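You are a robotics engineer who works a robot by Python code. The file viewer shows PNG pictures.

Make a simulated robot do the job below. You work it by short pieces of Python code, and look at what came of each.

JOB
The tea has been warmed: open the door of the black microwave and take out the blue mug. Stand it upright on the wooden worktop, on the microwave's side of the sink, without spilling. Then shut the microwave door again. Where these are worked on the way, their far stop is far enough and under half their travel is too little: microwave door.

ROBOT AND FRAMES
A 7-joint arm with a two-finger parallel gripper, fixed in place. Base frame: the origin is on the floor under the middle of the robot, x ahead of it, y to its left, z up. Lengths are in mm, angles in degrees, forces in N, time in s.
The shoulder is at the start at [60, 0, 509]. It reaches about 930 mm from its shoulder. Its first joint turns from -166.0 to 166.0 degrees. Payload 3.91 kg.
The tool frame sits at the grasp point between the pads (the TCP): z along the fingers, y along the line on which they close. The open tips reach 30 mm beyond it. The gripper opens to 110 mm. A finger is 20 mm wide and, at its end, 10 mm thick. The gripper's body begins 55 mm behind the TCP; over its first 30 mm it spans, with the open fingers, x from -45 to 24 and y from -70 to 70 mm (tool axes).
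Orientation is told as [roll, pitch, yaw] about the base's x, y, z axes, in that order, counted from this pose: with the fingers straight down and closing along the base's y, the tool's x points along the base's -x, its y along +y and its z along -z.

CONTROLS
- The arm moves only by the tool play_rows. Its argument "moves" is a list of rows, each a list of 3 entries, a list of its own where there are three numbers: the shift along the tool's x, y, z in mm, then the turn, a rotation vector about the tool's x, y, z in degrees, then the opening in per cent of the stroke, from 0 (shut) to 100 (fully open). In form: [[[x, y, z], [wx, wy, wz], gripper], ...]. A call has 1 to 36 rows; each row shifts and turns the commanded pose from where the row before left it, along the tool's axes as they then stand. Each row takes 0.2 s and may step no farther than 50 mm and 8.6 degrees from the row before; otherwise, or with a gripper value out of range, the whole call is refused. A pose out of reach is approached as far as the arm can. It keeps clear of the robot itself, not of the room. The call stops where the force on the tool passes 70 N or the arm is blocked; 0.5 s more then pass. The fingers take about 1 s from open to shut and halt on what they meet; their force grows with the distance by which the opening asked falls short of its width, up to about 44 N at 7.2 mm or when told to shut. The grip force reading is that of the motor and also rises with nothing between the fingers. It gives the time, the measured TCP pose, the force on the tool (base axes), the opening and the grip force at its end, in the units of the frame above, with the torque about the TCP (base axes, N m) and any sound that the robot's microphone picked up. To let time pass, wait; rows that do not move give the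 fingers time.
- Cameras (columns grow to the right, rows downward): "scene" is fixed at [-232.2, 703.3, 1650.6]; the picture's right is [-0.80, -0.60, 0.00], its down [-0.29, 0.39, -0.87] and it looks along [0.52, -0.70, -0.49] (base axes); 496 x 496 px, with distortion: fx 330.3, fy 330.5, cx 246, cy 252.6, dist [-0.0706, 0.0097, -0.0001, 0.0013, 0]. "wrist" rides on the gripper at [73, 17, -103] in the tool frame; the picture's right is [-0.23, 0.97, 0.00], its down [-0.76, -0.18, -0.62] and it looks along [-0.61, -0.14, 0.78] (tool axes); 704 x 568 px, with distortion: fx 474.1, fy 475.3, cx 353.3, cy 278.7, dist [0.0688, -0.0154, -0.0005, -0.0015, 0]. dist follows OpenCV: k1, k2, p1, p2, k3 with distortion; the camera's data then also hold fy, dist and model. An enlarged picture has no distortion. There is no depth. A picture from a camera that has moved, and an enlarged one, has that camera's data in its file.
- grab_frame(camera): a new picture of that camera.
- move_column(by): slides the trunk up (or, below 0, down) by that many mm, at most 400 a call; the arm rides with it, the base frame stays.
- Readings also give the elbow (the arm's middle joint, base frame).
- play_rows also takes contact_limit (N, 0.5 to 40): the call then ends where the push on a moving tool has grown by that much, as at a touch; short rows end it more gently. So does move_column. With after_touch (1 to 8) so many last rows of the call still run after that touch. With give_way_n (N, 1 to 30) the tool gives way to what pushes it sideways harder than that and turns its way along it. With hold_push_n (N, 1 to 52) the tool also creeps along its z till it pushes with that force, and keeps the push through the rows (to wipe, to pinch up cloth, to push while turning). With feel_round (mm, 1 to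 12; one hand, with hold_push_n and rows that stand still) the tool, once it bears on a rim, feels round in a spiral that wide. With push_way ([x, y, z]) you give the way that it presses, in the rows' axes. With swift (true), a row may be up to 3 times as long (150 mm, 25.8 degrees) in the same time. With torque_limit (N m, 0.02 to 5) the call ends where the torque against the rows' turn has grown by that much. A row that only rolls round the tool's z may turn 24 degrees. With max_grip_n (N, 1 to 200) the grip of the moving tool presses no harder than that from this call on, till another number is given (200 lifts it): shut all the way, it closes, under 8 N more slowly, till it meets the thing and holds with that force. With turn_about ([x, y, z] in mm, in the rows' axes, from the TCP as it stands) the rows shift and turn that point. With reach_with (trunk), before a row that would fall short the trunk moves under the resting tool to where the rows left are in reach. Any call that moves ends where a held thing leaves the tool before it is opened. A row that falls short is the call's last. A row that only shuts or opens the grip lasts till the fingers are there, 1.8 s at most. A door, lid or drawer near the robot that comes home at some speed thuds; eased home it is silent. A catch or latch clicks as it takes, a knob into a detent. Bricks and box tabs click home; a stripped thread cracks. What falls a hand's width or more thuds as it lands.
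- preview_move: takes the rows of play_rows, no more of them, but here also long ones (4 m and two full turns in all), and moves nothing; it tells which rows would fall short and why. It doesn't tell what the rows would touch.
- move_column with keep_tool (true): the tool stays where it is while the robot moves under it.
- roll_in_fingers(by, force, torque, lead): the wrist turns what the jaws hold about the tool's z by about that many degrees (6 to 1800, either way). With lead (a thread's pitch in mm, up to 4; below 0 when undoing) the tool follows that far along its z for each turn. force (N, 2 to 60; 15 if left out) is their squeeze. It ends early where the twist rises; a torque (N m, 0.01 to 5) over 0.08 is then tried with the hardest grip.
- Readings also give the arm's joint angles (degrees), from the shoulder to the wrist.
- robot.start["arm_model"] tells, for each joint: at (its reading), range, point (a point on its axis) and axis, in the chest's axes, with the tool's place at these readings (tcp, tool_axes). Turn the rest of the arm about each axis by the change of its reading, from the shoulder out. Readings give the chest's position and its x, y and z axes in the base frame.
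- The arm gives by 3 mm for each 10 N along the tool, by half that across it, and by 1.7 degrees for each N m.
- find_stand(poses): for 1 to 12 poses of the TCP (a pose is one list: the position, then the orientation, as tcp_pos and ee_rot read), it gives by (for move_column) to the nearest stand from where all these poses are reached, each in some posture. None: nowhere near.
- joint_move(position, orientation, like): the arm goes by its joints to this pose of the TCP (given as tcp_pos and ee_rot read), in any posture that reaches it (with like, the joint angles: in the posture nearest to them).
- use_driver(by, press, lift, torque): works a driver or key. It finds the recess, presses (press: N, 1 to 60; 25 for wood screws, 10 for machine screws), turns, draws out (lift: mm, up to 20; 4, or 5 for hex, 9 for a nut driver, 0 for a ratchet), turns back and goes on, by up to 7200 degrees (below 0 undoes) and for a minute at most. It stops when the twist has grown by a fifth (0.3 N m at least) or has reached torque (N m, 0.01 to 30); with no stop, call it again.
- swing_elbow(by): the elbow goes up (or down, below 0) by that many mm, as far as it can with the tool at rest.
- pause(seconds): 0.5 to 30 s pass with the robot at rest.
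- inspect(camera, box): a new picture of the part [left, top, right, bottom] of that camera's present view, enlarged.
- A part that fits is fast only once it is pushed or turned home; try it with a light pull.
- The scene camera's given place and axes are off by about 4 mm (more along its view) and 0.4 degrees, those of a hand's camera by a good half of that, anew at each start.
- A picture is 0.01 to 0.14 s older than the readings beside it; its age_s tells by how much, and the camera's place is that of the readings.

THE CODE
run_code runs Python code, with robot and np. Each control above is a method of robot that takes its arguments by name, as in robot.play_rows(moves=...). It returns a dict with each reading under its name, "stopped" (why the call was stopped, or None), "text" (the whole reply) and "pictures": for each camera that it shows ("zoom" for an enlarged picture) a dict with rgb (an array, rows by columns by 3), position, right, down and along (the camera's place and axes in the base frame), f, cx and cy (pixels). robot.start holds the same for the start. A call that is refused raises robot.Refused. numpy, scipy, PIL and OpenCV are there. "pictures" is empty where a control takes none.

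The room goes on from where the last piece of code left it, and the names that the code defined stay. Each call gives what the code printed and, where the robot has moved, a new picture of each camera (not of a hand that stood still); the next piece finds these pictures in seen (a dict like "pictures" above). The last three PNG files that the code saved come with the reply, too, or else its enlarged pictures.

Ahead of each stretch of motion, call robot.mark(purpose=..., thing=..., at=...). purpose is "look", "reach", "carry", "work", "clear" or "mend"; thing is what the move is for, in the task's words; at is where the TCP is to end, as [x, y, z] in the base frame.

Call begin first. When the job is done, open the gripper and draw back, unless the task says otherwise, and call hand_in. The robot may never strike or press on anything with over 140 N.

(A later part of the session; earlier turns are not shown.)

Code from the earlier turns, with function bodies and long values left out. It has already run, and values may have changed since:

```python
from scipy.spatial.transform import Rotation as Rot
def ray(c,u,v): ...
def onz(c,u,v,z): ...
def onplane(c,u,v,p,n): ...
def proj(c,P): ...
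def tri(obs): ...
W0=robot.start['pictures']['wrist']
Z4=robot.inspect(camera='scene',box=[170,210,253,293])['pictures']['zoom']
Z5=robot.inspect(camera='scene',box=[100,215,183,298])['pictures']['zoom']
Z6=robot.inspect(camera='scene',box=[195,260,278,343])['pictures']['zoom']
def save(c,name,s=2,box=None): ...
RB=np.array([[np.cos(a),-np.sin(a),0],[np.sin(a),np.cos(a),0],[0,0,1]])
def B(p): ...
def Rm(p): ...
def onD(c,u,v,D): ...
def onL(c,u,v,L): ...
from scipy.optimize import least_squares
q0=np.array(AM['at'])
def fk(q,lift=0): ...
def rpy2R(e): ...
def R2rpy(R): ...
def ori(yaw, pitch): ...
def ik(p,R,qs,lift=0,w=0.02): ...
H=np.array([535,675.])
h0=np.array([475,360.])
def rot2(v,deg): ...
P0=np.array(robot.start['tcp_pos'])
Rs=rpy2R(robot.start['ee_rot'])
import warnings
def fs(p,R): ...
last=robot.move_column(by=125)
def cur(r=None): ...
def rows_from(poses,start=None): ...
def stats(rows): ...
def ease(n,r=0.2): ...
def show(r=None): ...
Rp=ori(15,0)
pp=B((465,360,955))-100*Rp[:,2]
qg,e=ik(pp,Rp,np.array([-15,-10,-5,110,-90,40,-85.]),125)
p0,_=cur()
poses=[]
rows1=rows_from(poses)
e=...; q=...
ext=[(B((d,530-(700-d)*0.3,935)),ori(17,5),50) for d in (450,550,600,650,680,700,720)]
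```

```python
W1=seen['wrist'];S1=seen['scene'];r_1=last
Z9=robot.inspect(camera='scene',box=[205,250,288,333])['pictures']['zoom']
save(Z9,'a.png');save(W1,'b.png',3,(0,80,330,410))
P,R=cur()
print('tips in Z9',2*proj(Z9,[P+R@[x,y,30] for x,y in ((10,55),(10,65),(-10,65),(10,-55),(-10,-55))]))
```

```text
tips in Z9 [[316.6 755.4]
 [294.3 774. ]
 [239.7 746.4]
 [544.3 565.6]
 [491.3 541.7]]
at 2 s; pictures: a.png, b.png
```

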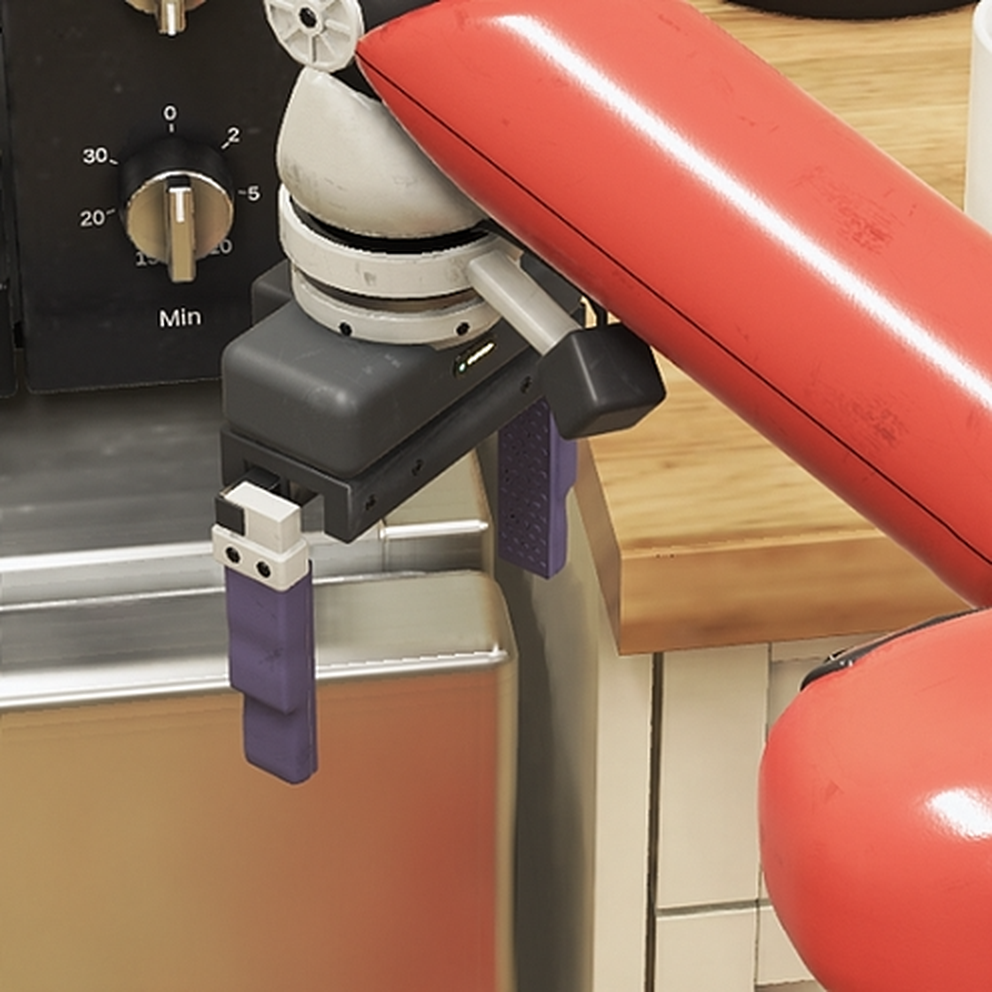

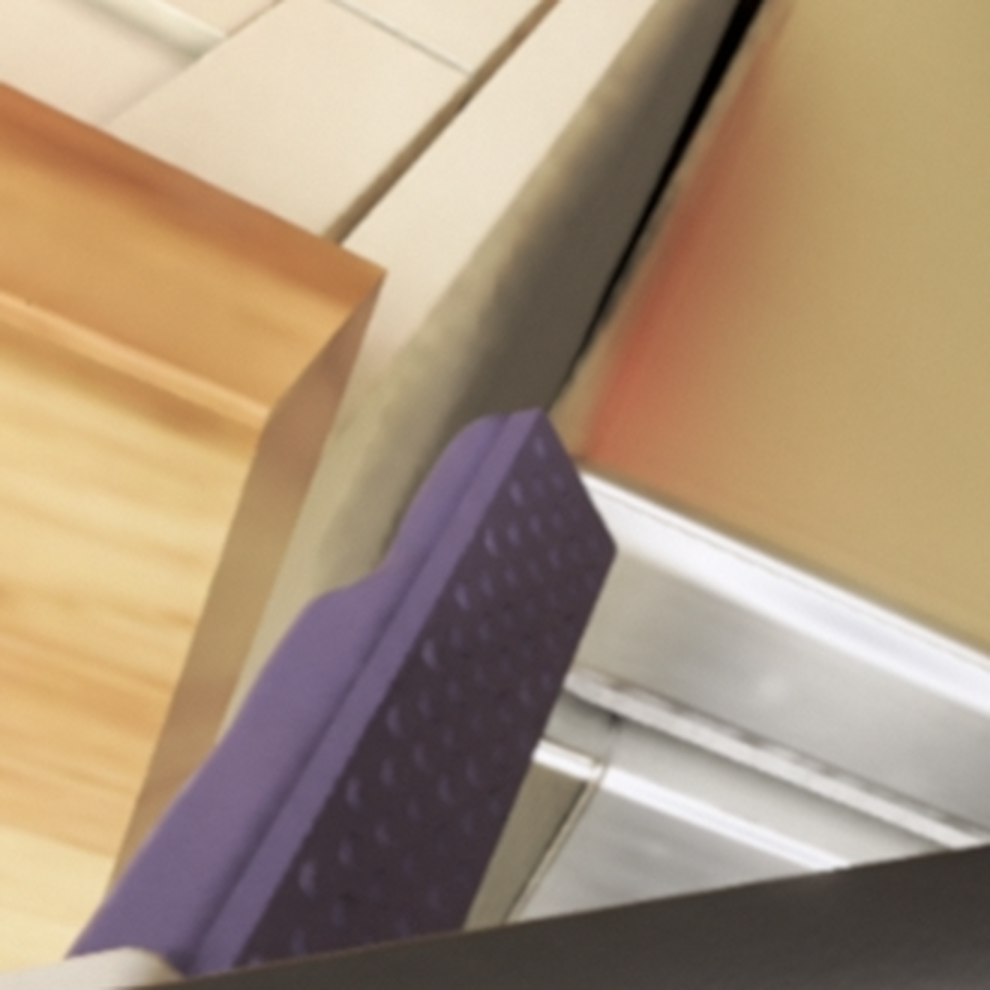

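```python
for nm,a_,b_ in (('wt bottom corner',(128.0,170.0),(618,650)),('wt top corner',(87,222.4),(620,555)),('fridge top seam',(200,338),(383,525))):
    p,e=tri([(W1,*a_),(Z9,b_[0]/2,b_[1]/2)]);print(nm,Rm(p),e)
p0,_=cur();poses=[]
for s in ease(27,0.15):
    _,R,_=fk(q0+(qg-q0)*s,125);R=Rot.from_matrix(R).as_matrix()
    poses.append((p0+(pp-p0)*s,R,100-50*s))
poses[-1]=(pp,Rp,50)
rows1=rows_from(poses);print(stats(rows1))
last=robot.play_rows(moves=rows1);show()
```

```text
wt bottom corner [323.9 148.6 857.5] [0.4293329712384029, 0.42933297123831243]
wt top corner [338.8 145.7 883.9] [0.3557644480234751, 0.3557644480234073]
fridge top seam [415.9 214.3 848.7] [2.0091012238186248, 2.009101223818744]
(27, np.float64(7.0), np.float64(8.27))
t 8.3 stopped None room tcp [371.2 332.1 955.7] yaw 14.8 pitch -0.0 roll 0.0 F room [ 0.7  1.  -1.2] M [0.0, -0.02, 0.02] gap 55.1 0.1 
 q [-16.7, -17.2, -0.4, 121.1, -103.1, 48.0, -71.0] elbow [   7.6  -23.  1001.3] trunk [-189.0, 1.0]
at 8 s; pictures: scene, wrist
```

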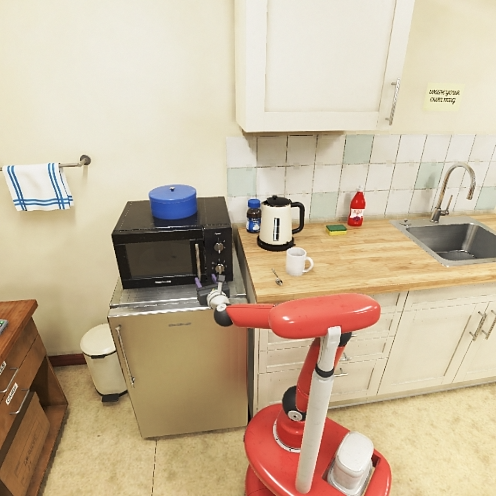

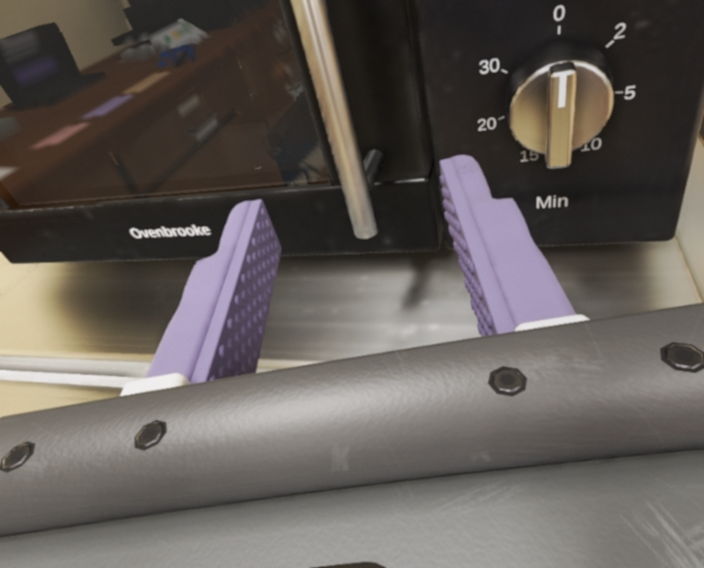

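```python
W2=seen['wrist'];r_2=last
pairs={'BL':((12,263),Z5,(280,882)),'O':((134,233),Z5,(676,797)),'e':((206,230.5),Z5,(838,786)),'Min':((552,201),Z4,(598,795)),'0':((559,13),Z4,(588,591)),'30':((489,66),Z4,(513,633)),'20':((487,124.5),Z4,(511,696)),'5':((630,92),Z4,(672,671)),'2':((620,31),Z4,(652,613)),'doorBR':((438,248),Z4,(434,873)),'hbot':((366,233),Z4,(356,845)),'win':((332,184),Z4,(269,770))}
for k,(w,c,s) in pairs.items():
    p,e=tri([(W2,*w),(c,s[0]/2-.25,s[1]/2-.25)]);print(k,Rm(p),np.array(e),'| on D=505',onD(W2,*w,505),onD(c,s[0]/2-.25,s[1]/2-.25,505))
print(Rm(W2['position']))
ZW=robot.inspect(camera='wrist',box=[260,90,460,270])['pictures']['zoom'];save(ZW,'a.png',1.5)
save(W2,'b.png',2,(0,0,704,400))
Z10=robot.inspect(camera='scene',box=[170,235,253,318])['pictures']['zoom'];save(Z10,'c.png')
P,R=cur()
print('tips in Z10',2*proj(Z10,[P+R@[x,y,30] for x,y in ((10,27.5),(10,37.5),(10,-27.5),(10,-37.5))]))
print('tips in W2',2*proj(W2,[P+R@[x,y,30] for x,y in ((10,27.5),(-10,27.5),(10,-27.5),(-10,-27.5))]))
```

```text
BL [494.7 675.8 862.8] [2.3 2.3] | on D=505 [505.  691.8 857.9] [505.  679.1 852.9]
O [490.2 536.9 888. ] [2.4 2.4] | on D=505 [505.  552.4 881.3] [505.  539.8 875.4]
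e [491.4 481.6 886.4] [2.4 2.4] | on D=505 [505.  492.5 880.4] [505.  483.6 874.5]
Min [335.1 284.7 991.6] [1.4 1.4] | on D=505 [505.  276.4 886.4] [505.  274.8 878.8]
0 [476.5 277.4 979.7] [1. 1.] | on D=505 [505.  276.8 972.7] [505.  275.  962.8]
30 [473.6 302.2 967.2] [0.1 0.1] | on D=505 [505.  304.1 957.5] [505.  301.4 948.2]
20 [466.  303.8 947.5] [0.6 0.6] | on D=505 [505.  306.1 931.2] [505.  303.4 922.8]
5 [475.9 251.2 947.4] [2.3 2.3] | on D=505 [505.  248.1 937.1] [505. 247. 928.]
2 [477.6 256.9 969.3] [1.9 1.9] | on D=505 [505.  254.5 961.9] [505.  253.2 952.1]
doorBR [493.2 335.  863.6] [3.6 3.6] | on D=505 [505.  337.9 859.2] [505.  334.3 851.2]
hbot [451.5 359.6 905.4] [2.9 2.9] | on D=505 [505.  380.2 872.4] [505.  360.9 865.9]
win [489.7 387.2 912.7] [2.4 2.4] | on D=505 [505.  393.  907.3] [505.  388.6 900.1]
[ 276.1  289.5 1028.7]
tips in Z10 [[491.6 445.8]
 [521.2 439.1]
 [325.6 482.7]
 [294.9 489.6]]
tips in W2 [[875.9 308.9]
 [890.6 424.5]
 [523.1 385.1]
 [564.5 489.1]]
at 8 s; pictures: a.png, b.png, c.png
```

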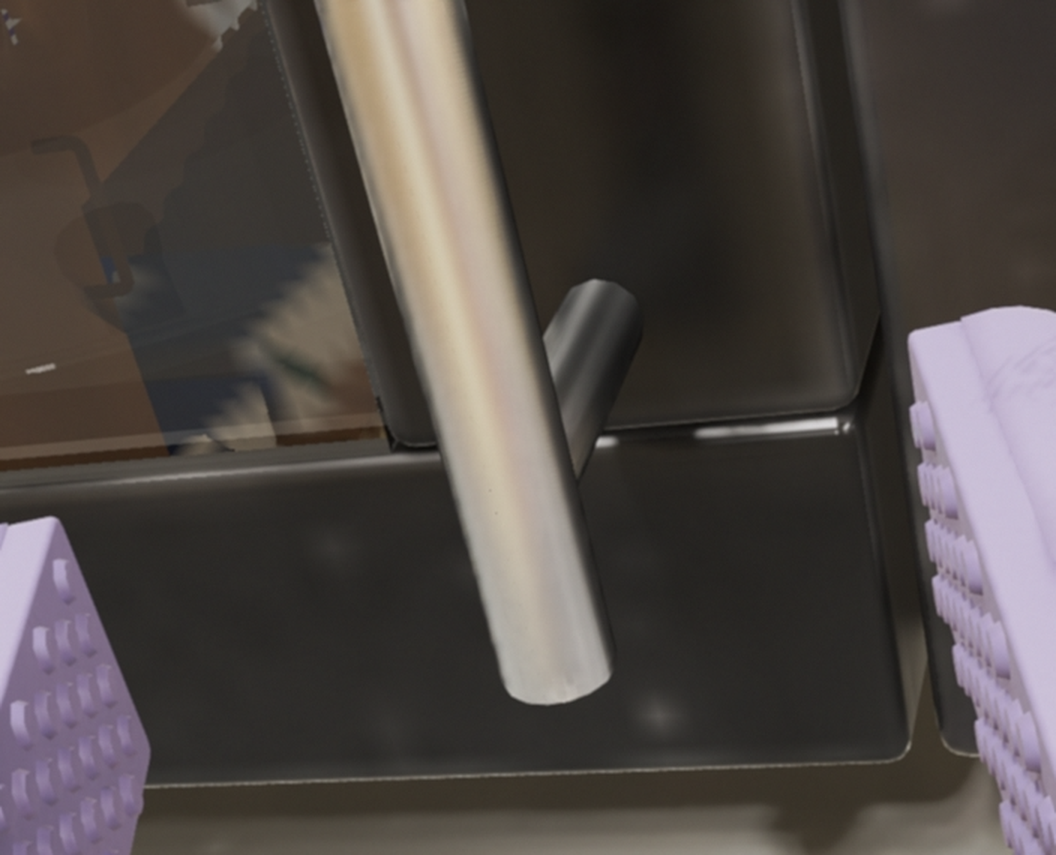

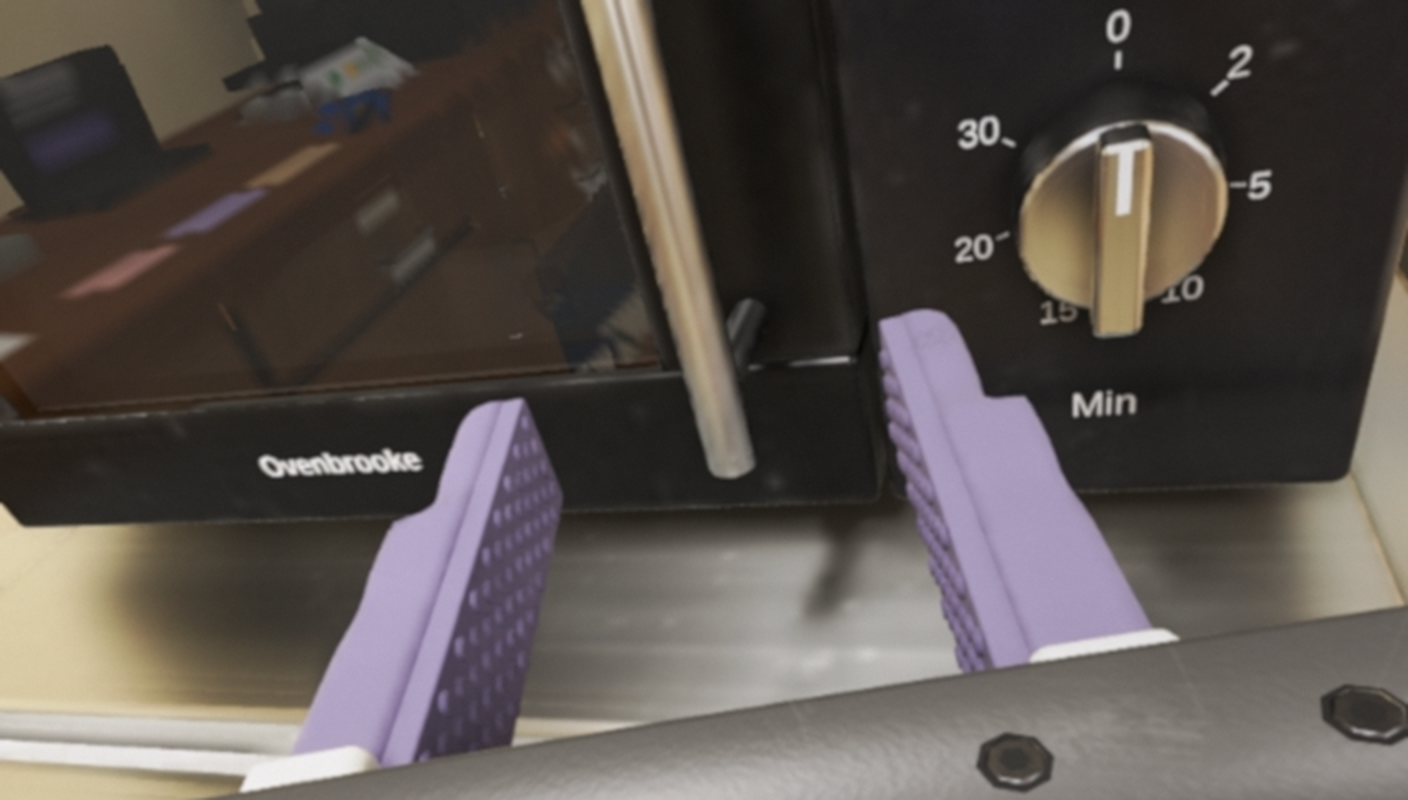

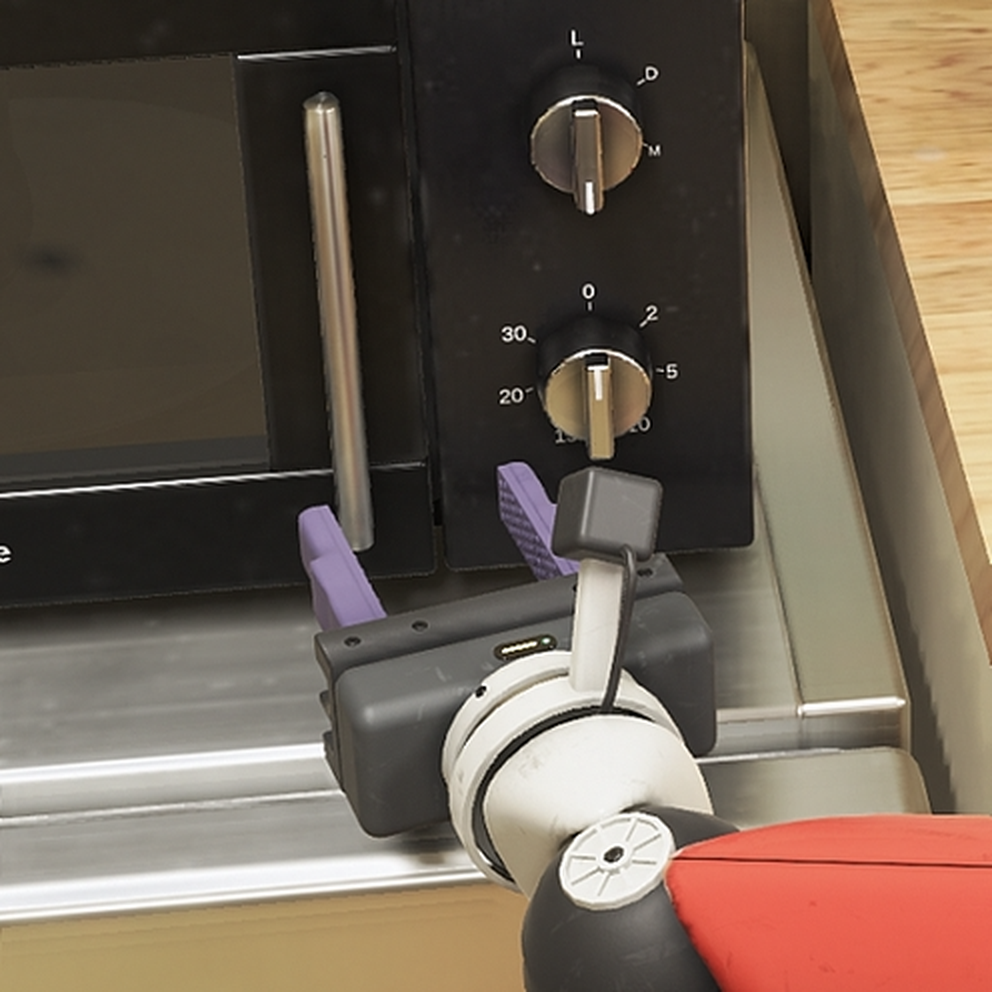

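```python
print('post base',onD(ZW,603/1.5,318/1.5,494))
Rg=ori(15,0);pg=B((454,360.5,953))-16*Rg[:,2]
p0,_=cur()
poses=[(p0+(pg-p0)*s,Rg,50-17*s) for s in ease(6,0.3)]
last=robot.play_rows(moves=rows_from(poses));show()
```

```text
post base [494.  360.4 925.7]
t 9.9 stopped None room tcp [438.8 356.7 953.3] yaw 15.5 pitch -0.0 roll 0.3 F room [ 0.6 -0.8  0.3] M [0.02, 0.01, -0.02] gap 38.1 0.1 
 q [-13.7, -8.4, -5.4, 113.8, -109.5, 40.8, -66.1] elbow [  36.3   25.5 1010.4] trunk [-189.0, 1.0]
at 10 s; pictures: scene, wrist
```

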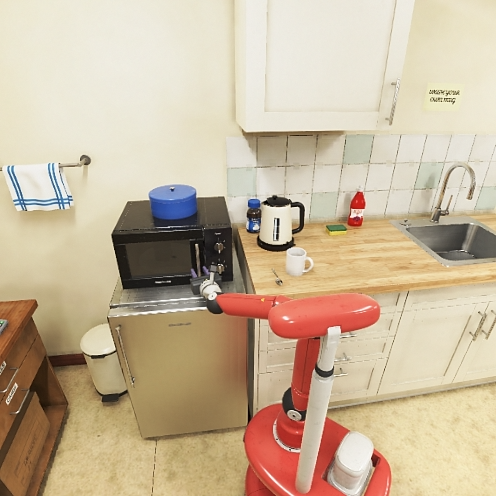

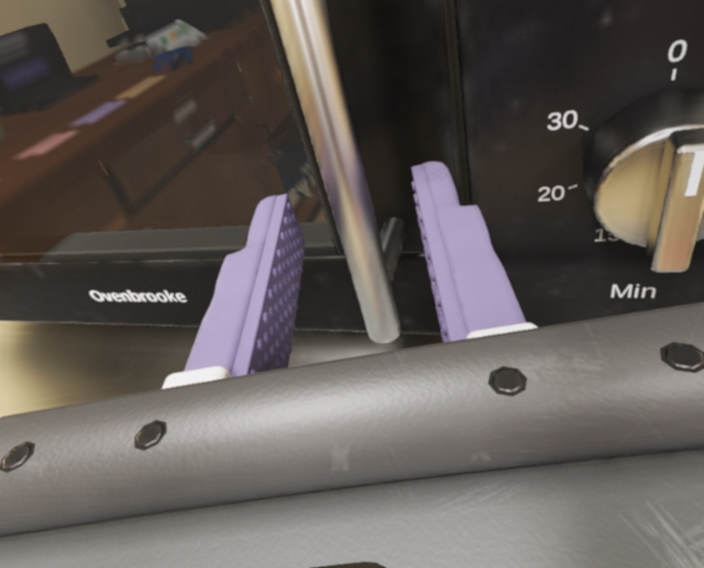

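```python
W3=seen['wrist'];r_3=last
for k,a_,b_ in (('0',(559,13),(677,51)),('30',(489,66),(562,120)),('20',(487,124.5),(551,193)),('Min',(552,201),(633,291)),('O',(134,233),(95,296)),('e',(206,230.5),(181,297.5)),('hbot',(365.5,233),(384.5,336)),('win',(332,184),(341,256))):
    p,e=tri([(W2,*a_),(W3,*b_)]);print(k,Rm(p),np.array(e))
    if k=='hbot': P,R=cur();print('  in tool',R.T@(p-P))
Z11=robot.inspect(camera='scene',box=[170,225,253,308])['pictures']['zoom'];save(Z11,'c.png')
P,R=cur()
print('tips in Z11',2*proj(Z11,[P+R@[x,y,30] for x,y in ((10,19),(10,-19))]))
print('door top', onD(Z5,137/2,236/2,495), Rm(onz(Z5,155/2,203/2,1111)), Rm(onz(Z5,160/2,188/2,1113)),onD(Z4,388/2,229/2,495),Rm(onz(Z4,386/2,192/2,1108.7)))
```

```text
0 [492.1 277.2 976.5] [0.7 0.7]
30 [493.1 302.7 961.8] [0.8 0.8]
20 [496.7 304.8 935.4] [0.9 0.9]
Min [494.9 276.4 893.2] [0.8 0.8]
O [499.7 545.8 884.4] [0.6 0.6]
e [500.1 487.6 883.3] [0.5 0.5]
hbot [456.2 360.1 905.9] [1. 1.]
  in tool [-47.4   1.2  17.7]
win [495.1 387.1 912.6] [1.4 1.4]
tips in Z11 [[381.6 473.5]
 [271.4 498.2]]
door top [ 495.   675.  1110.8] [ 518.8  674.2 1111. ] [ 525.8  673.7 1113. ] [ 495.   334.  1108.8] [ 523.8  333.8 1108.7]
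at 10 s; pictures: c.png
```

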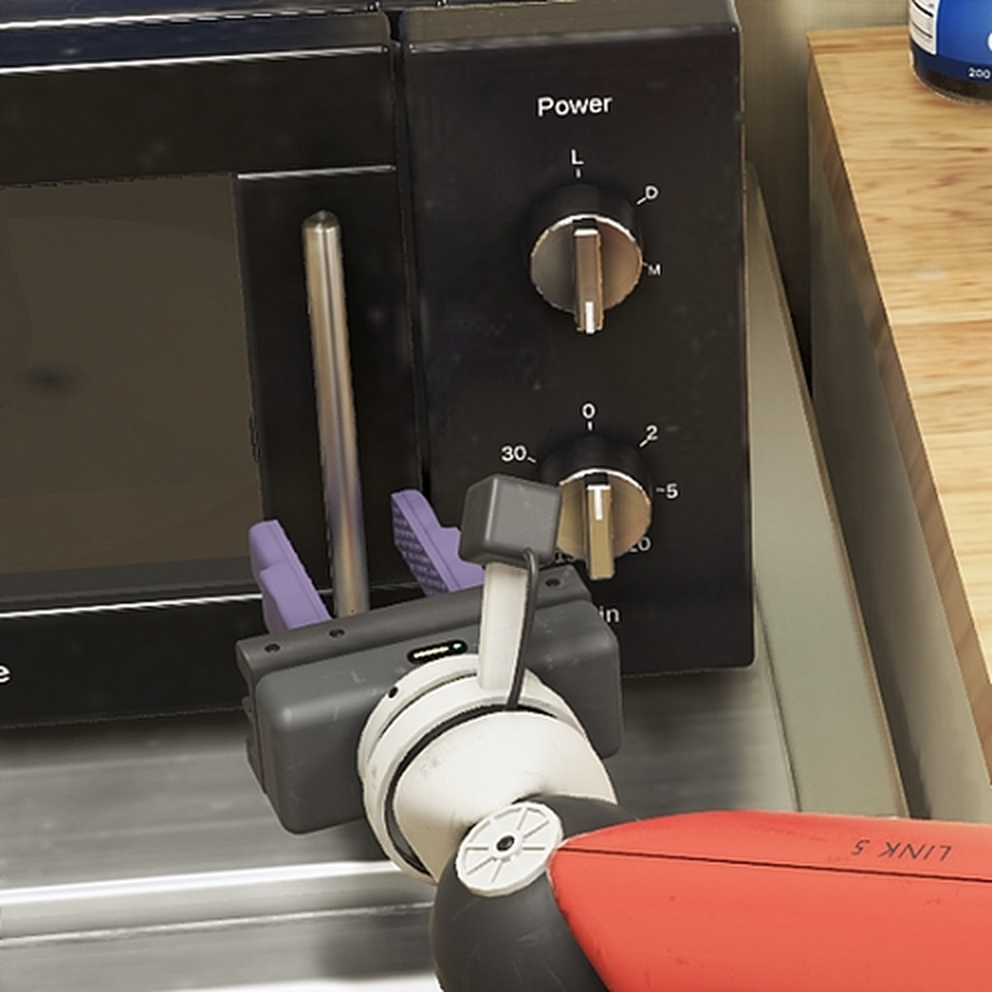

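```python
h0=np.array([456.,360.2]);H=np.array([516.,672.]);ZH=951
def doorpose(th,yaw=15,off=10,H_=None):
    H_=H if H_ is None else H_
    h=H_+rot2(h0-H_,-th);R=ori(yaw,0);return B((*h,ZH))-off*R[:,2],R
pg,Rg=doorpose(0)
last=robot.play_rows(moves=rows_from([(pg,Rg,25)])+[[[0,0,0],[0,0,0],0]],max_grip_n=30);show()
r_grip=last
if 5<last['finger_gap']<16 and np.linalg.norm(last['contact_force'])<15:
    robot.mark(purpose='work',thing='microwave door',at=[float(v) for v in doorpose(90)[0]])
    poses=[(*doorpose(th),0) for th in (0.5,1.3,2.4,4,6,8.5,11,13,14)]
    last=robot.play_rows(moves=rows_from(poses));show();print(last['text'])
```

```text
t 11.1 stopped None room tcp [445.5 356.9 951. ] yaw 14.5 pitch 0.2 roll -0.1 F room [-1.3  2.8  0. ] M [-0.11, -0.22, 0.0] gap 11.7 27.5 
 q [-13.4, -7.3, -5.8, 113.1, -109.7, 40.9, -65.3] elbow [  42.1   32.6 1009.7] trunk [-189.0, 1.0]
t 13.3 stopped None room tcp [372.2 375.3 951.2] yaw 14.2 pitch 0.2 roll -0.0 F room [ -4.2 -11.7  -0.3] M [-0.06, 0.08, -0.25] gap 11.7 27.8 
 q [-17.8, -10.5, 2.0, 116.1, -101.8, 52.0, -70.2] elbow [  27.8   12.9 1007.3] trunk [-189.0, 1.0]
time: 13.3
tcp_pos: [528.5, 2.2, 951.2]
ee_rot: [-7.8, 89.8, 141.4]
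contact_force: [-11.2, -5.3, -0.3]
moment: [-0.06, 0.08, -0.25]
finger_gap: 11.7
grasp_force: 27.8
joint angles: [-17.8, -10.5, 2.0, 116.1, -101.8, 52.0, -70.2]
elbow: [28.8, -10.5, 1007.3]
joints allow a turn about the tool's z of: [240.0, -100.0]
trunk travel left (down, up): [-189.0, 1.0]
chest position: [-0.1, 0.2, 633.2]
chest axes: [[1.0, -0.0001, 0.0008], [0.0001, 1.0, -0.0004], [-0.0008, 0.0004, 1.0]]
at 13 s; pictures: scene, wrist
```

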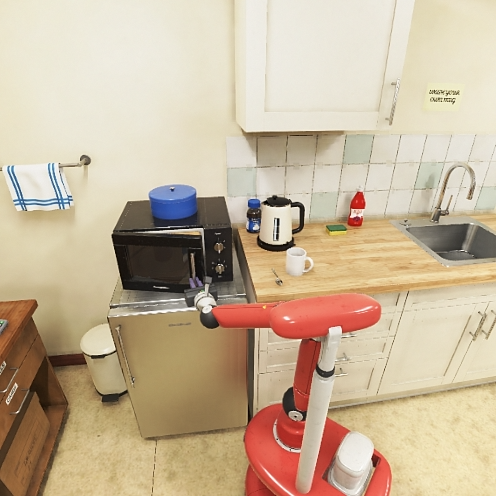

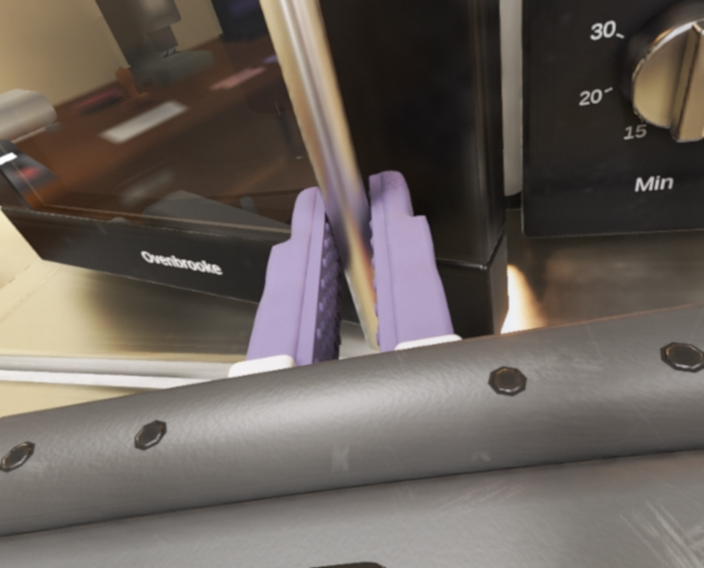

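```python
W4=seen['wrist'];r_4=last
Z12=robot.inspect(camera='scene',box=[100,215,183,298])['pictures']['zoom'];save(Z12,'a.png')
Z13=robot.inspect(camera='scene',box=[170,210,253,293])['pictures']['zoom'];save(Z13,'b.png')
print('BL before',Rm(onz(W2,12,263,862)),'now',Rm(onz(W4,42,259,862)))
print('O',Rm(onz(W2,134,233,886)),Rm(onz(W4,146,257,886)),'e',Rm(onz(W2,206,230.5,884.5)),Rm(onz(W4,217,269,884.5)))
print('30', onD(W4,603,30,495),onD(W2,489,66,495),'Min',onD(W4,654,183,495),onD(W2,552,201,495))
print(Rm(doorpose(14)[0]))
im=np.hstack([Z5['rgb'][60:200,40:180],Z12['rgb'][60:200,40:180]]);save(im,'c.png',5)
```

```text
BL before [499.5 682.1 862. ] now [498.7 681.7 862. ]
O [497.7 544.  886. ] [463.7 546.8 886. ] e [498.7 486.8 884.5] [452.1 492.1 884.5]
30 [495.  304.3 960.2] [495.  303.4 960.6] Min [495.  277.9 891.8] [495.  277.  892.6]
[372.7 381.4 951. ]
at 13 s; pictures: a.png, b.png, c.png
```

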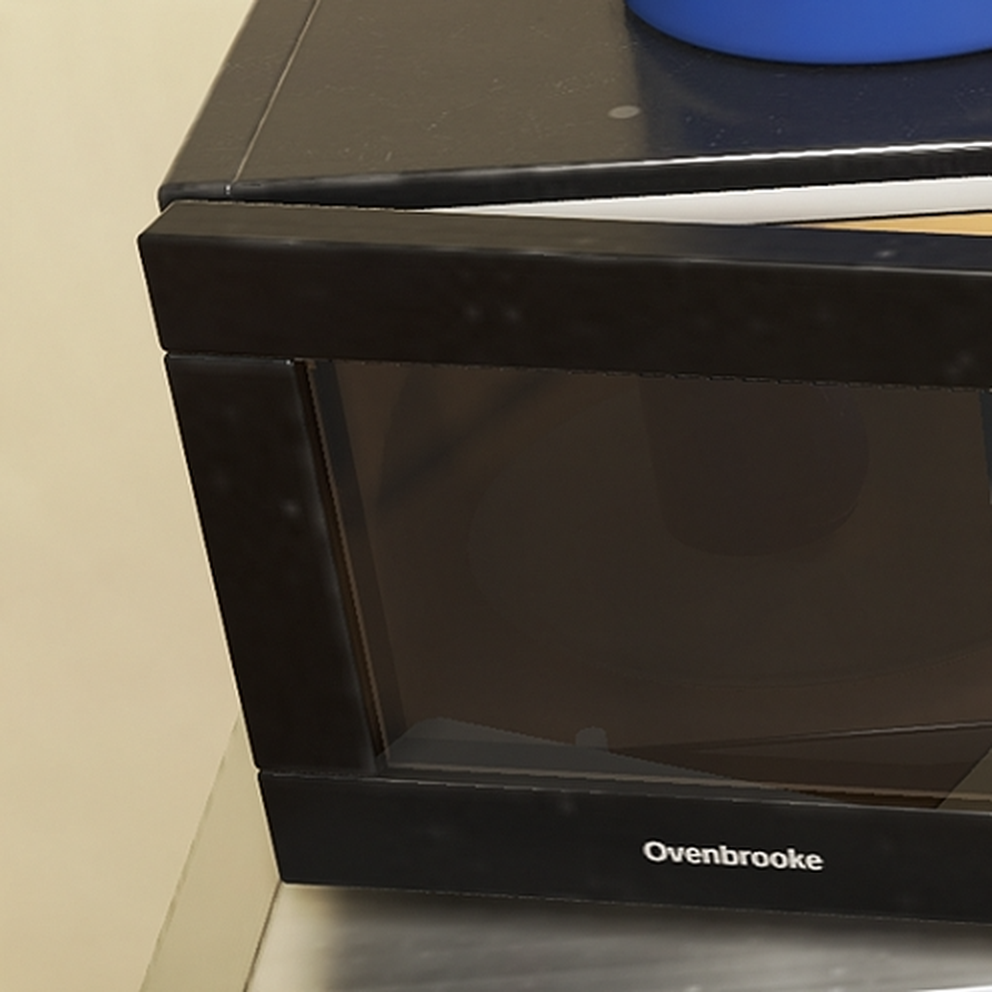

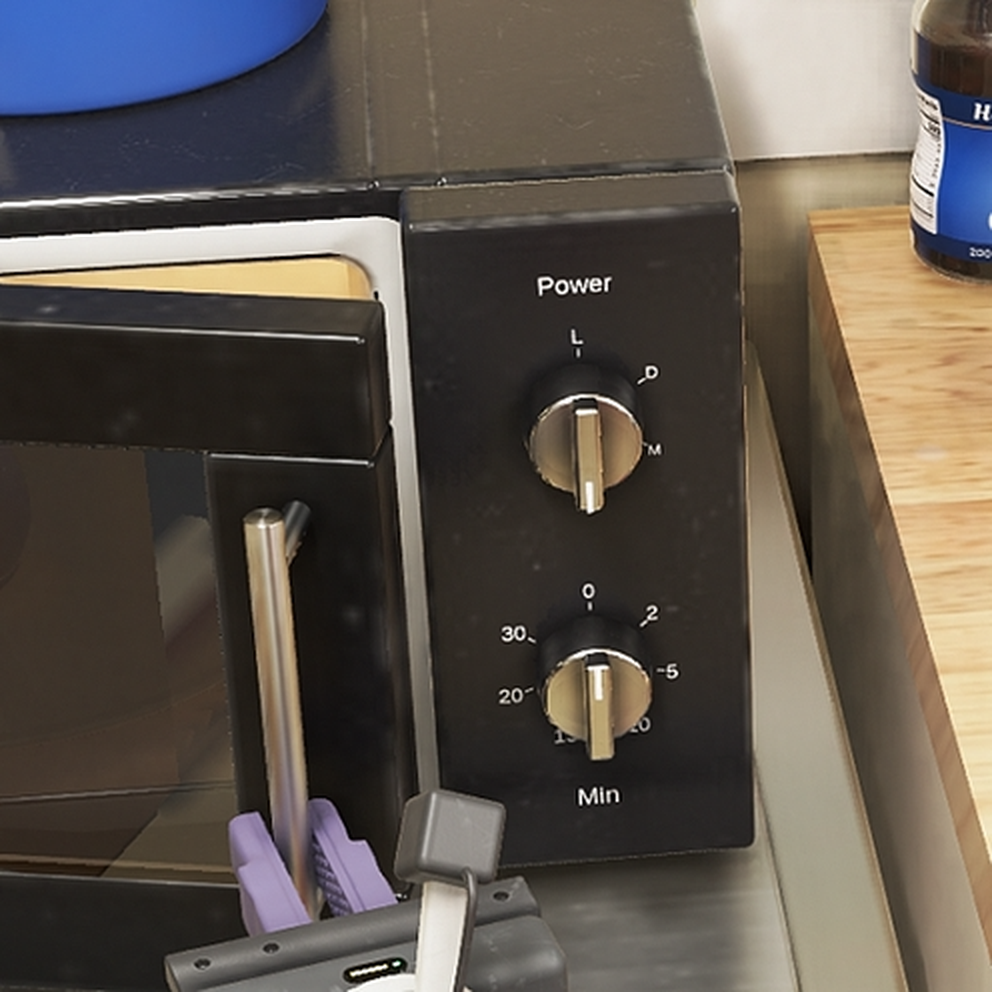

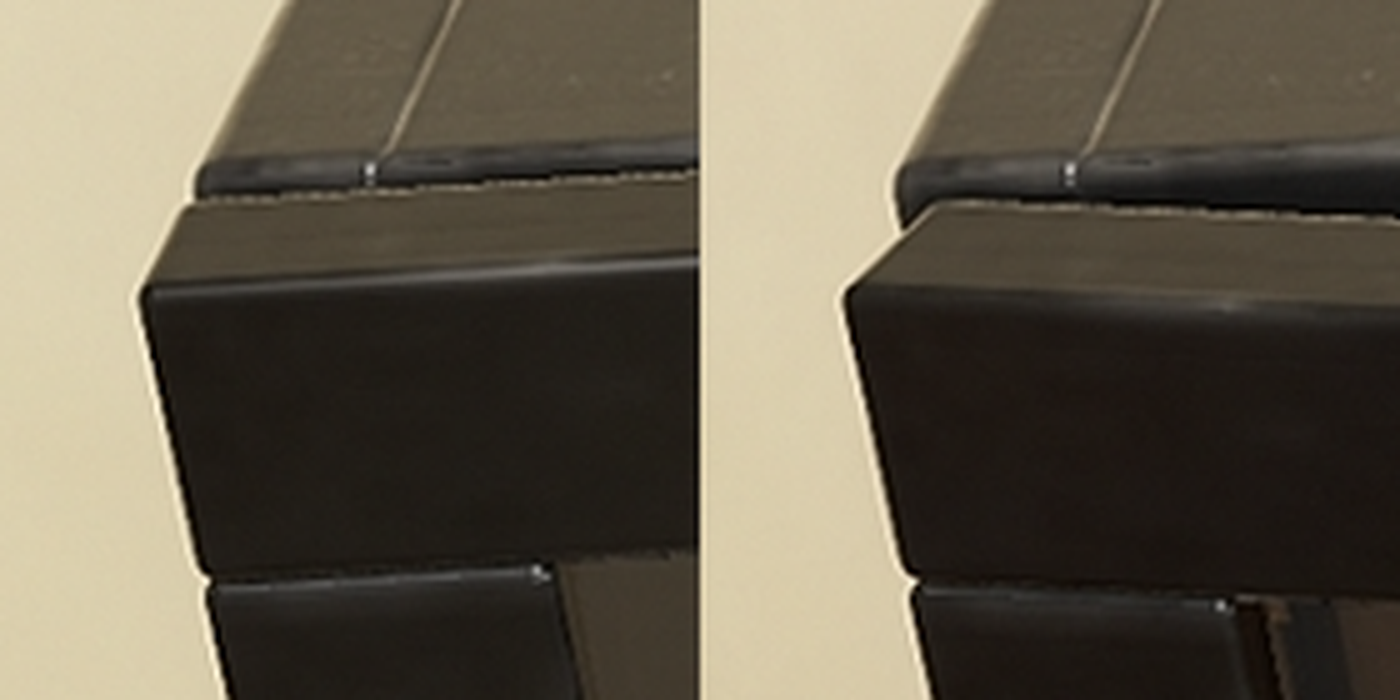

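```python
H=np.array([495.,679.]);h0=np.array([455.2,359.8])
def doorstate(off=10):
    P,R=cur();h=Rm(P+off*R[:,2])[:2];v=h-H;v0=h0-H
    th=np.degrees(np.arctan2(v[0]*v0[1]-v[1]*v0[0],v@v0));u=v/np.linalg.norm(v);F=Rm(last['contact_force'])[:2]
    print('door %.1f r %.1f (r0 %.1f) Frad %.1f Ftan(open+) %.1f'%(th,np.linalg.norm(v),np.linalg.norm(v0),F@u,F@rot2(u,-90)));return th
th=doorstate()
print(robot.preview_move(moves=rows_from([(*doorpose(t),0) for t in (20,30,40,50,60,70,75,80,85,88,90,92,94,96)]))['text'])
poses=[(*doorpose(th+(52-th)*s),0) for s in ease(12,0.25)]
last=robot.play_rows(moves=rows_from(poses),max_grip_n=16);show();doorstate()
```

```text
door 13.5 r 321.8 (r0 321.7) Frad 12.4 Ftan(open+) -0.2
would fall short: row 14 (row 14: the arm is stretched; short by 7.0 mm and 0.0 degrees; no clear posture reaches the last pose from here; it does with the tool turned by [0.0, 0.0, 30.0] degrees about the base axes; with reach_with the robot looks for a place from which the rows are in reach)
t 16.1 stopped None room tcp [208.  515.  950.5] yaw 15.6 pitch -0.3 roll 0.0 F room [ 0.8 -0.   1.7] M [-0.03, 0.03, -0.09] gap 11.8 17.9 
 q [-30.4, 5.8, 20.5, 99.4, -94.7, 81.2, -74.8] elbow [  47.5  115.8 1002.6] trunk [-189.0, 1.0]
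door 52.7 r 320.9 (r0 321.7) Frad -0.7 Ftan(open+) -0.4
at 16 s; pictures: scene, wrist
```

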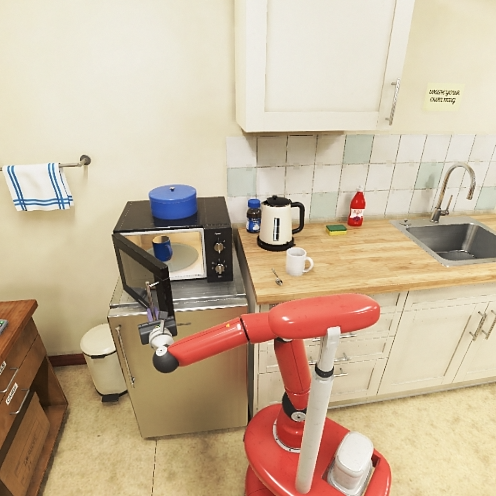

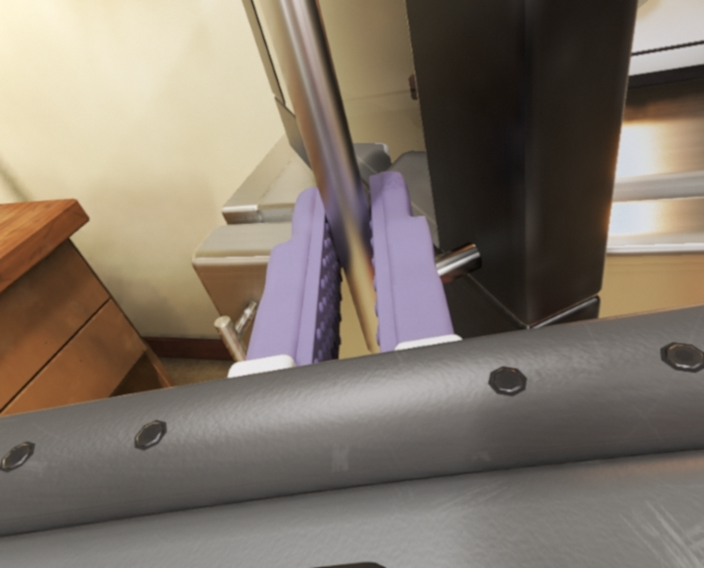

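```python
th=doorstate()
poses=[(*doorpose(th+(84-th)*s,15.5-3.5*s),0) for s in ease(10,0.25)]
last=robot.play_rows(moves=rows_from(poses));show();th=doorstate()
if np.linalg.norm(last['contact_force'])<8:
    poses=[(*doorpose(th+(90.5-th)*s,12),0) for s in (0.34,0.67,1)]
    last=robot.play_rows(moves=rows_from(poses),contact_limit=6);show();th=doorstate()
r_open=last
Z14=robot.inspect(camera='scene',box=[130,215,213,298])['pictures']['zoom'];save(Z14,'a.png')
Z15=robot.inspect(camera='scene',box=[40,240,170,370])['pictures']['zoom'];save(Z15,'b.png')
```

```text
door 52.7 r 320.9 (r0 321.7) Frad -0.7 Ftan(open+) -0.4
t 18.4 stopped None room tcp [162.9 683.2 951. ] yaw 12.2 pitch 0.4 roll 0.0 F room [ 2.3 -0.4 -4.8] M [0.08, 0.06, -0.05] gap 11.8 17.6 
 q [-44.7, 37.3, 16.4, 52.4, -99.5, 90.4, -91.1] elbow [ 32.3 298.  907.6] trunk [-189.0, 1.0]
door 84.0 r 322.4 (r0 321.7) Frad -2.3 Ftan(open+) -0.4
t 20.8 stopped None room tcp [166.2 721.7 951. ] yaw 11.9 pitch -0.1 roll -0.1 F room [ 3.4 -1.  -1.7] M [-0.03, 0.11, -0.14] gap 11.8 17.0 
 q [-47.2, 47.5, 15.0, 33.6, -101.0, 88.5, -99.3] elbow [ 18.6 344.3 857.5] trunk [-189.0, 1.0]
door 90.9 r 322.2 (r0 321.7) Frad -3.5 Ftan(open+) -0.5
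at 21 s; pictures: scene, wrist, a.png, b.png
```

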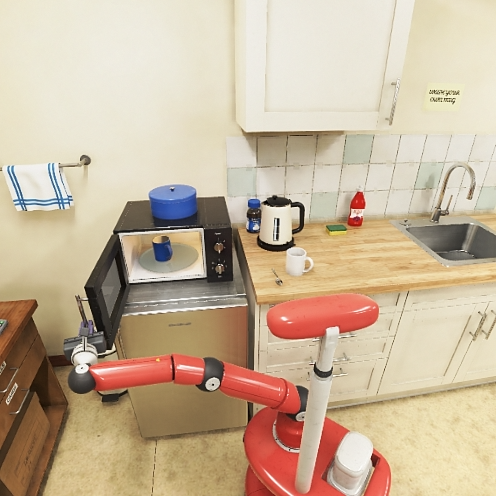

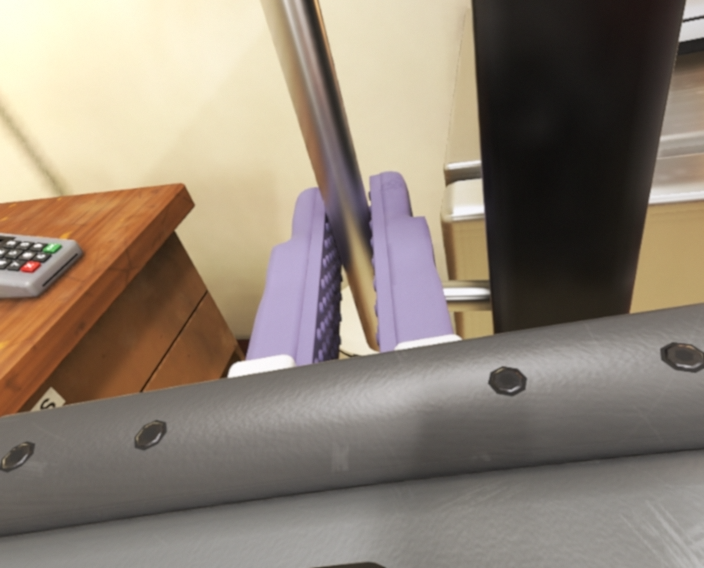

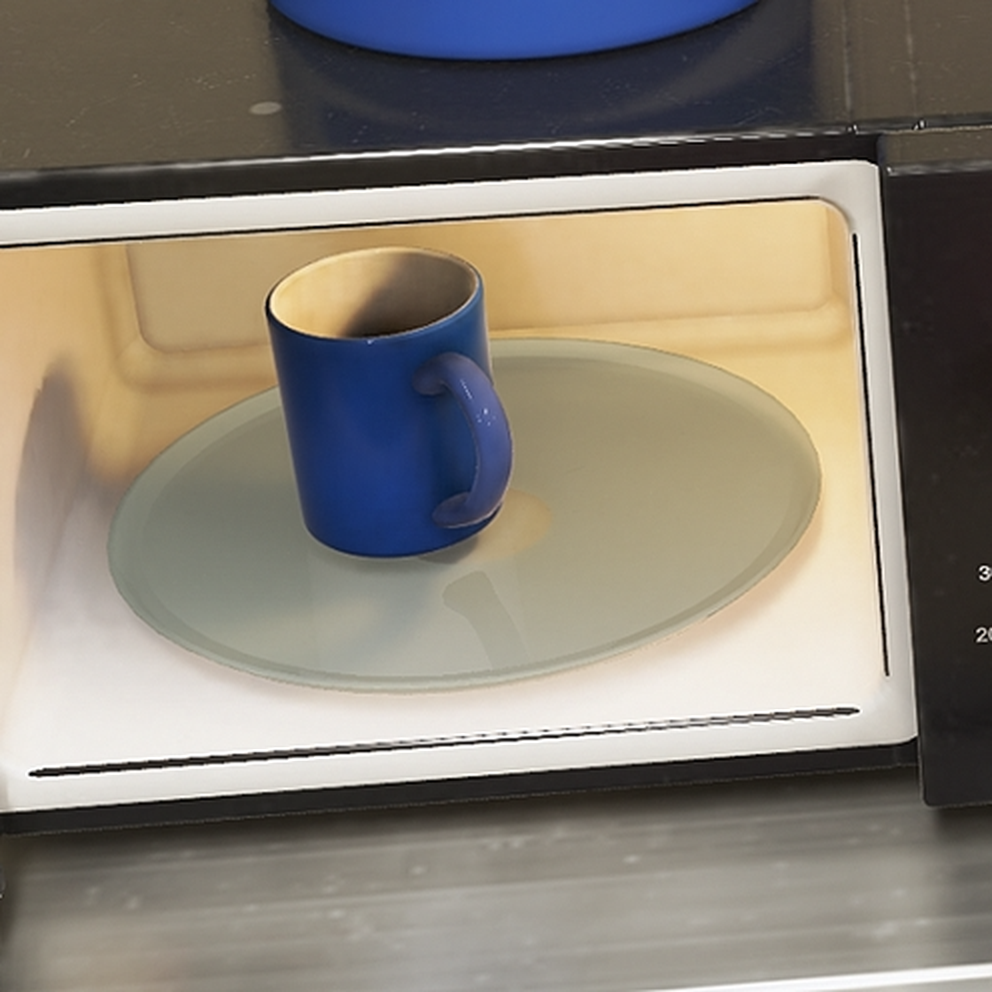

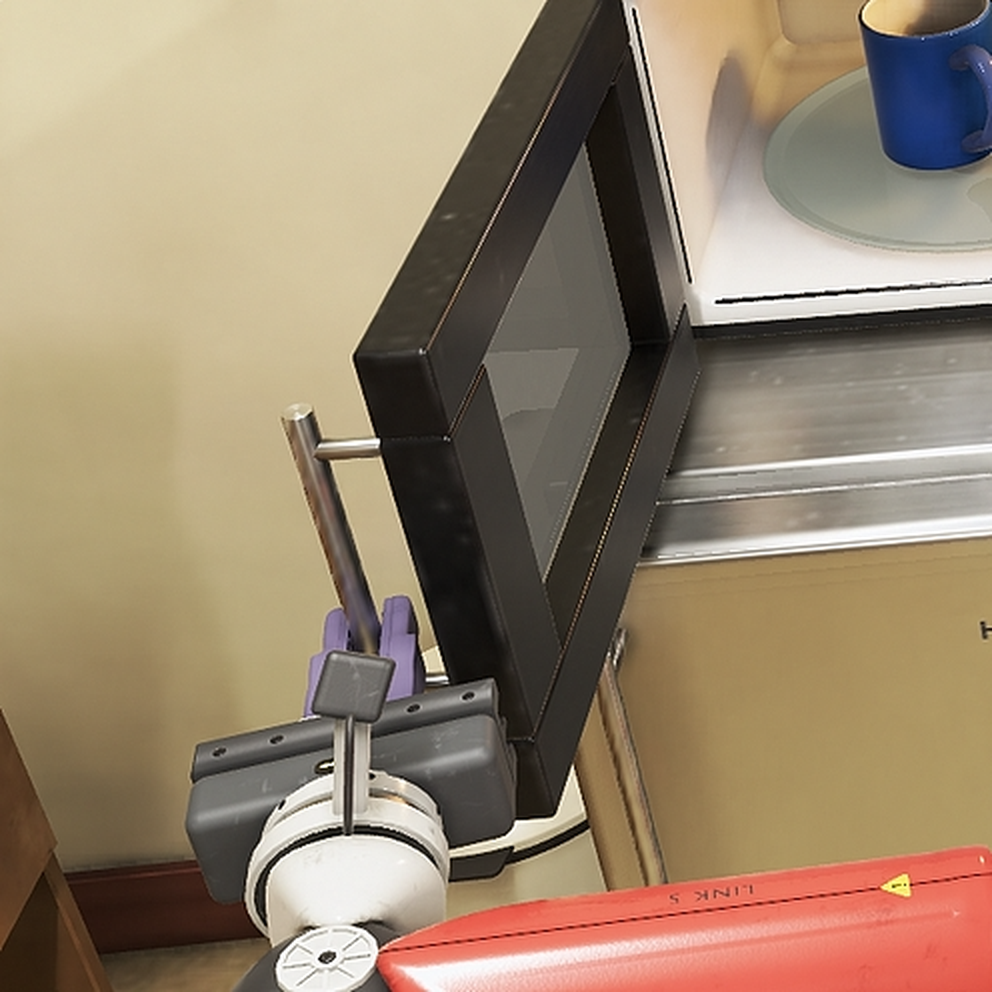

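```python
def fix(c):
    c=dict(c);c['position']=np.array(c['position'])+B((0,2,5.0));return c
Zc=fix(Z14)
for k,(u,v) in {'floor L':(30,774),'floor R':(858,711),'right top':(855,235),'right bot':(887,675),'top R':(815,197),'top L':(0,247)}.items(): print(k,onD(Zc,u/2,v/2,524))
print('left',onD(fix(Z15),690/2,282/2,524))
for z in (885,890,895,900,905):
    pts=np.array([Rm(onz(Zc,u/2,v/2,z))[:2] for u,v in ((108,545),(400,693),(821,480),(550,338),(200,655),(700,620),(720,367),(200,415))])
    s=least_squares(lambda x:np.linalg.norm(pts-x[:2],axis=1)-x[2],[680,500,130]);print(z,'plate',s.x,np.abs(s.fun).max())
Z16=fix(robot.inspect(camera='scene',box=[142,228,184,270])['pictures']['zoom']);save(Z16,'a.png')
for z in (980,990,1000):
    pts=np.array([Rm(onz(Zc,u/2,v/2,z))[:2] for u,v in ((266,303),(390,247),(483,280),(370,341),(305,262),(450,253),(300,333),(445,321))])
    s=least_squares(lambda x:np.linalg.norm(pts-x[:2],axis=1)-x[2],[680,500,40]);print(z,'rim',s.x,np.abs(s.fun).max())
    c=s.x[:2];d=c-Rm(Zc['position'])[:2];d/=np.linalg.norm(d)
    print('   base z',onD(Zc,400/2,557/2,c[0]-s.x[2]*d[0]))
```

```text
floor L [524.  640.7 888.4]
floor R [524.  352.7 887.6]
right top [ 524.   341.2 1077.3]
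right bot [524.  341.4 901.9]
top R [ 524.   353.5 1092.3]
top L [ 524.   616.4 1092.5]
left [524.  652.  903.5]
885 plate [703.1 501.1 138.5] 3.271905187990029
890 plate [694.2 500.  137.6] 3.250675584146535
895 plate [685.4 498.9 136.7] 3.2294468715645905
900 plate [676.5 497.9 135.8] 3.208215683257265
905 plate [667.7 496.8 134.9] 3.1869862958086514
980 rim [700.4 525.1  40.1] 1.3885132310262804
   base z [660.7 524.  885.7]
990 rim [680.2 522.3  39.5] 1.367960274384167
   base z [641.1 521.2 897.1]
1000 rim [660.  519.4  38.9] 1.3474082837270842
   base z [621.5 518.4 908.5]
at 21 s; pictures: a.png
```

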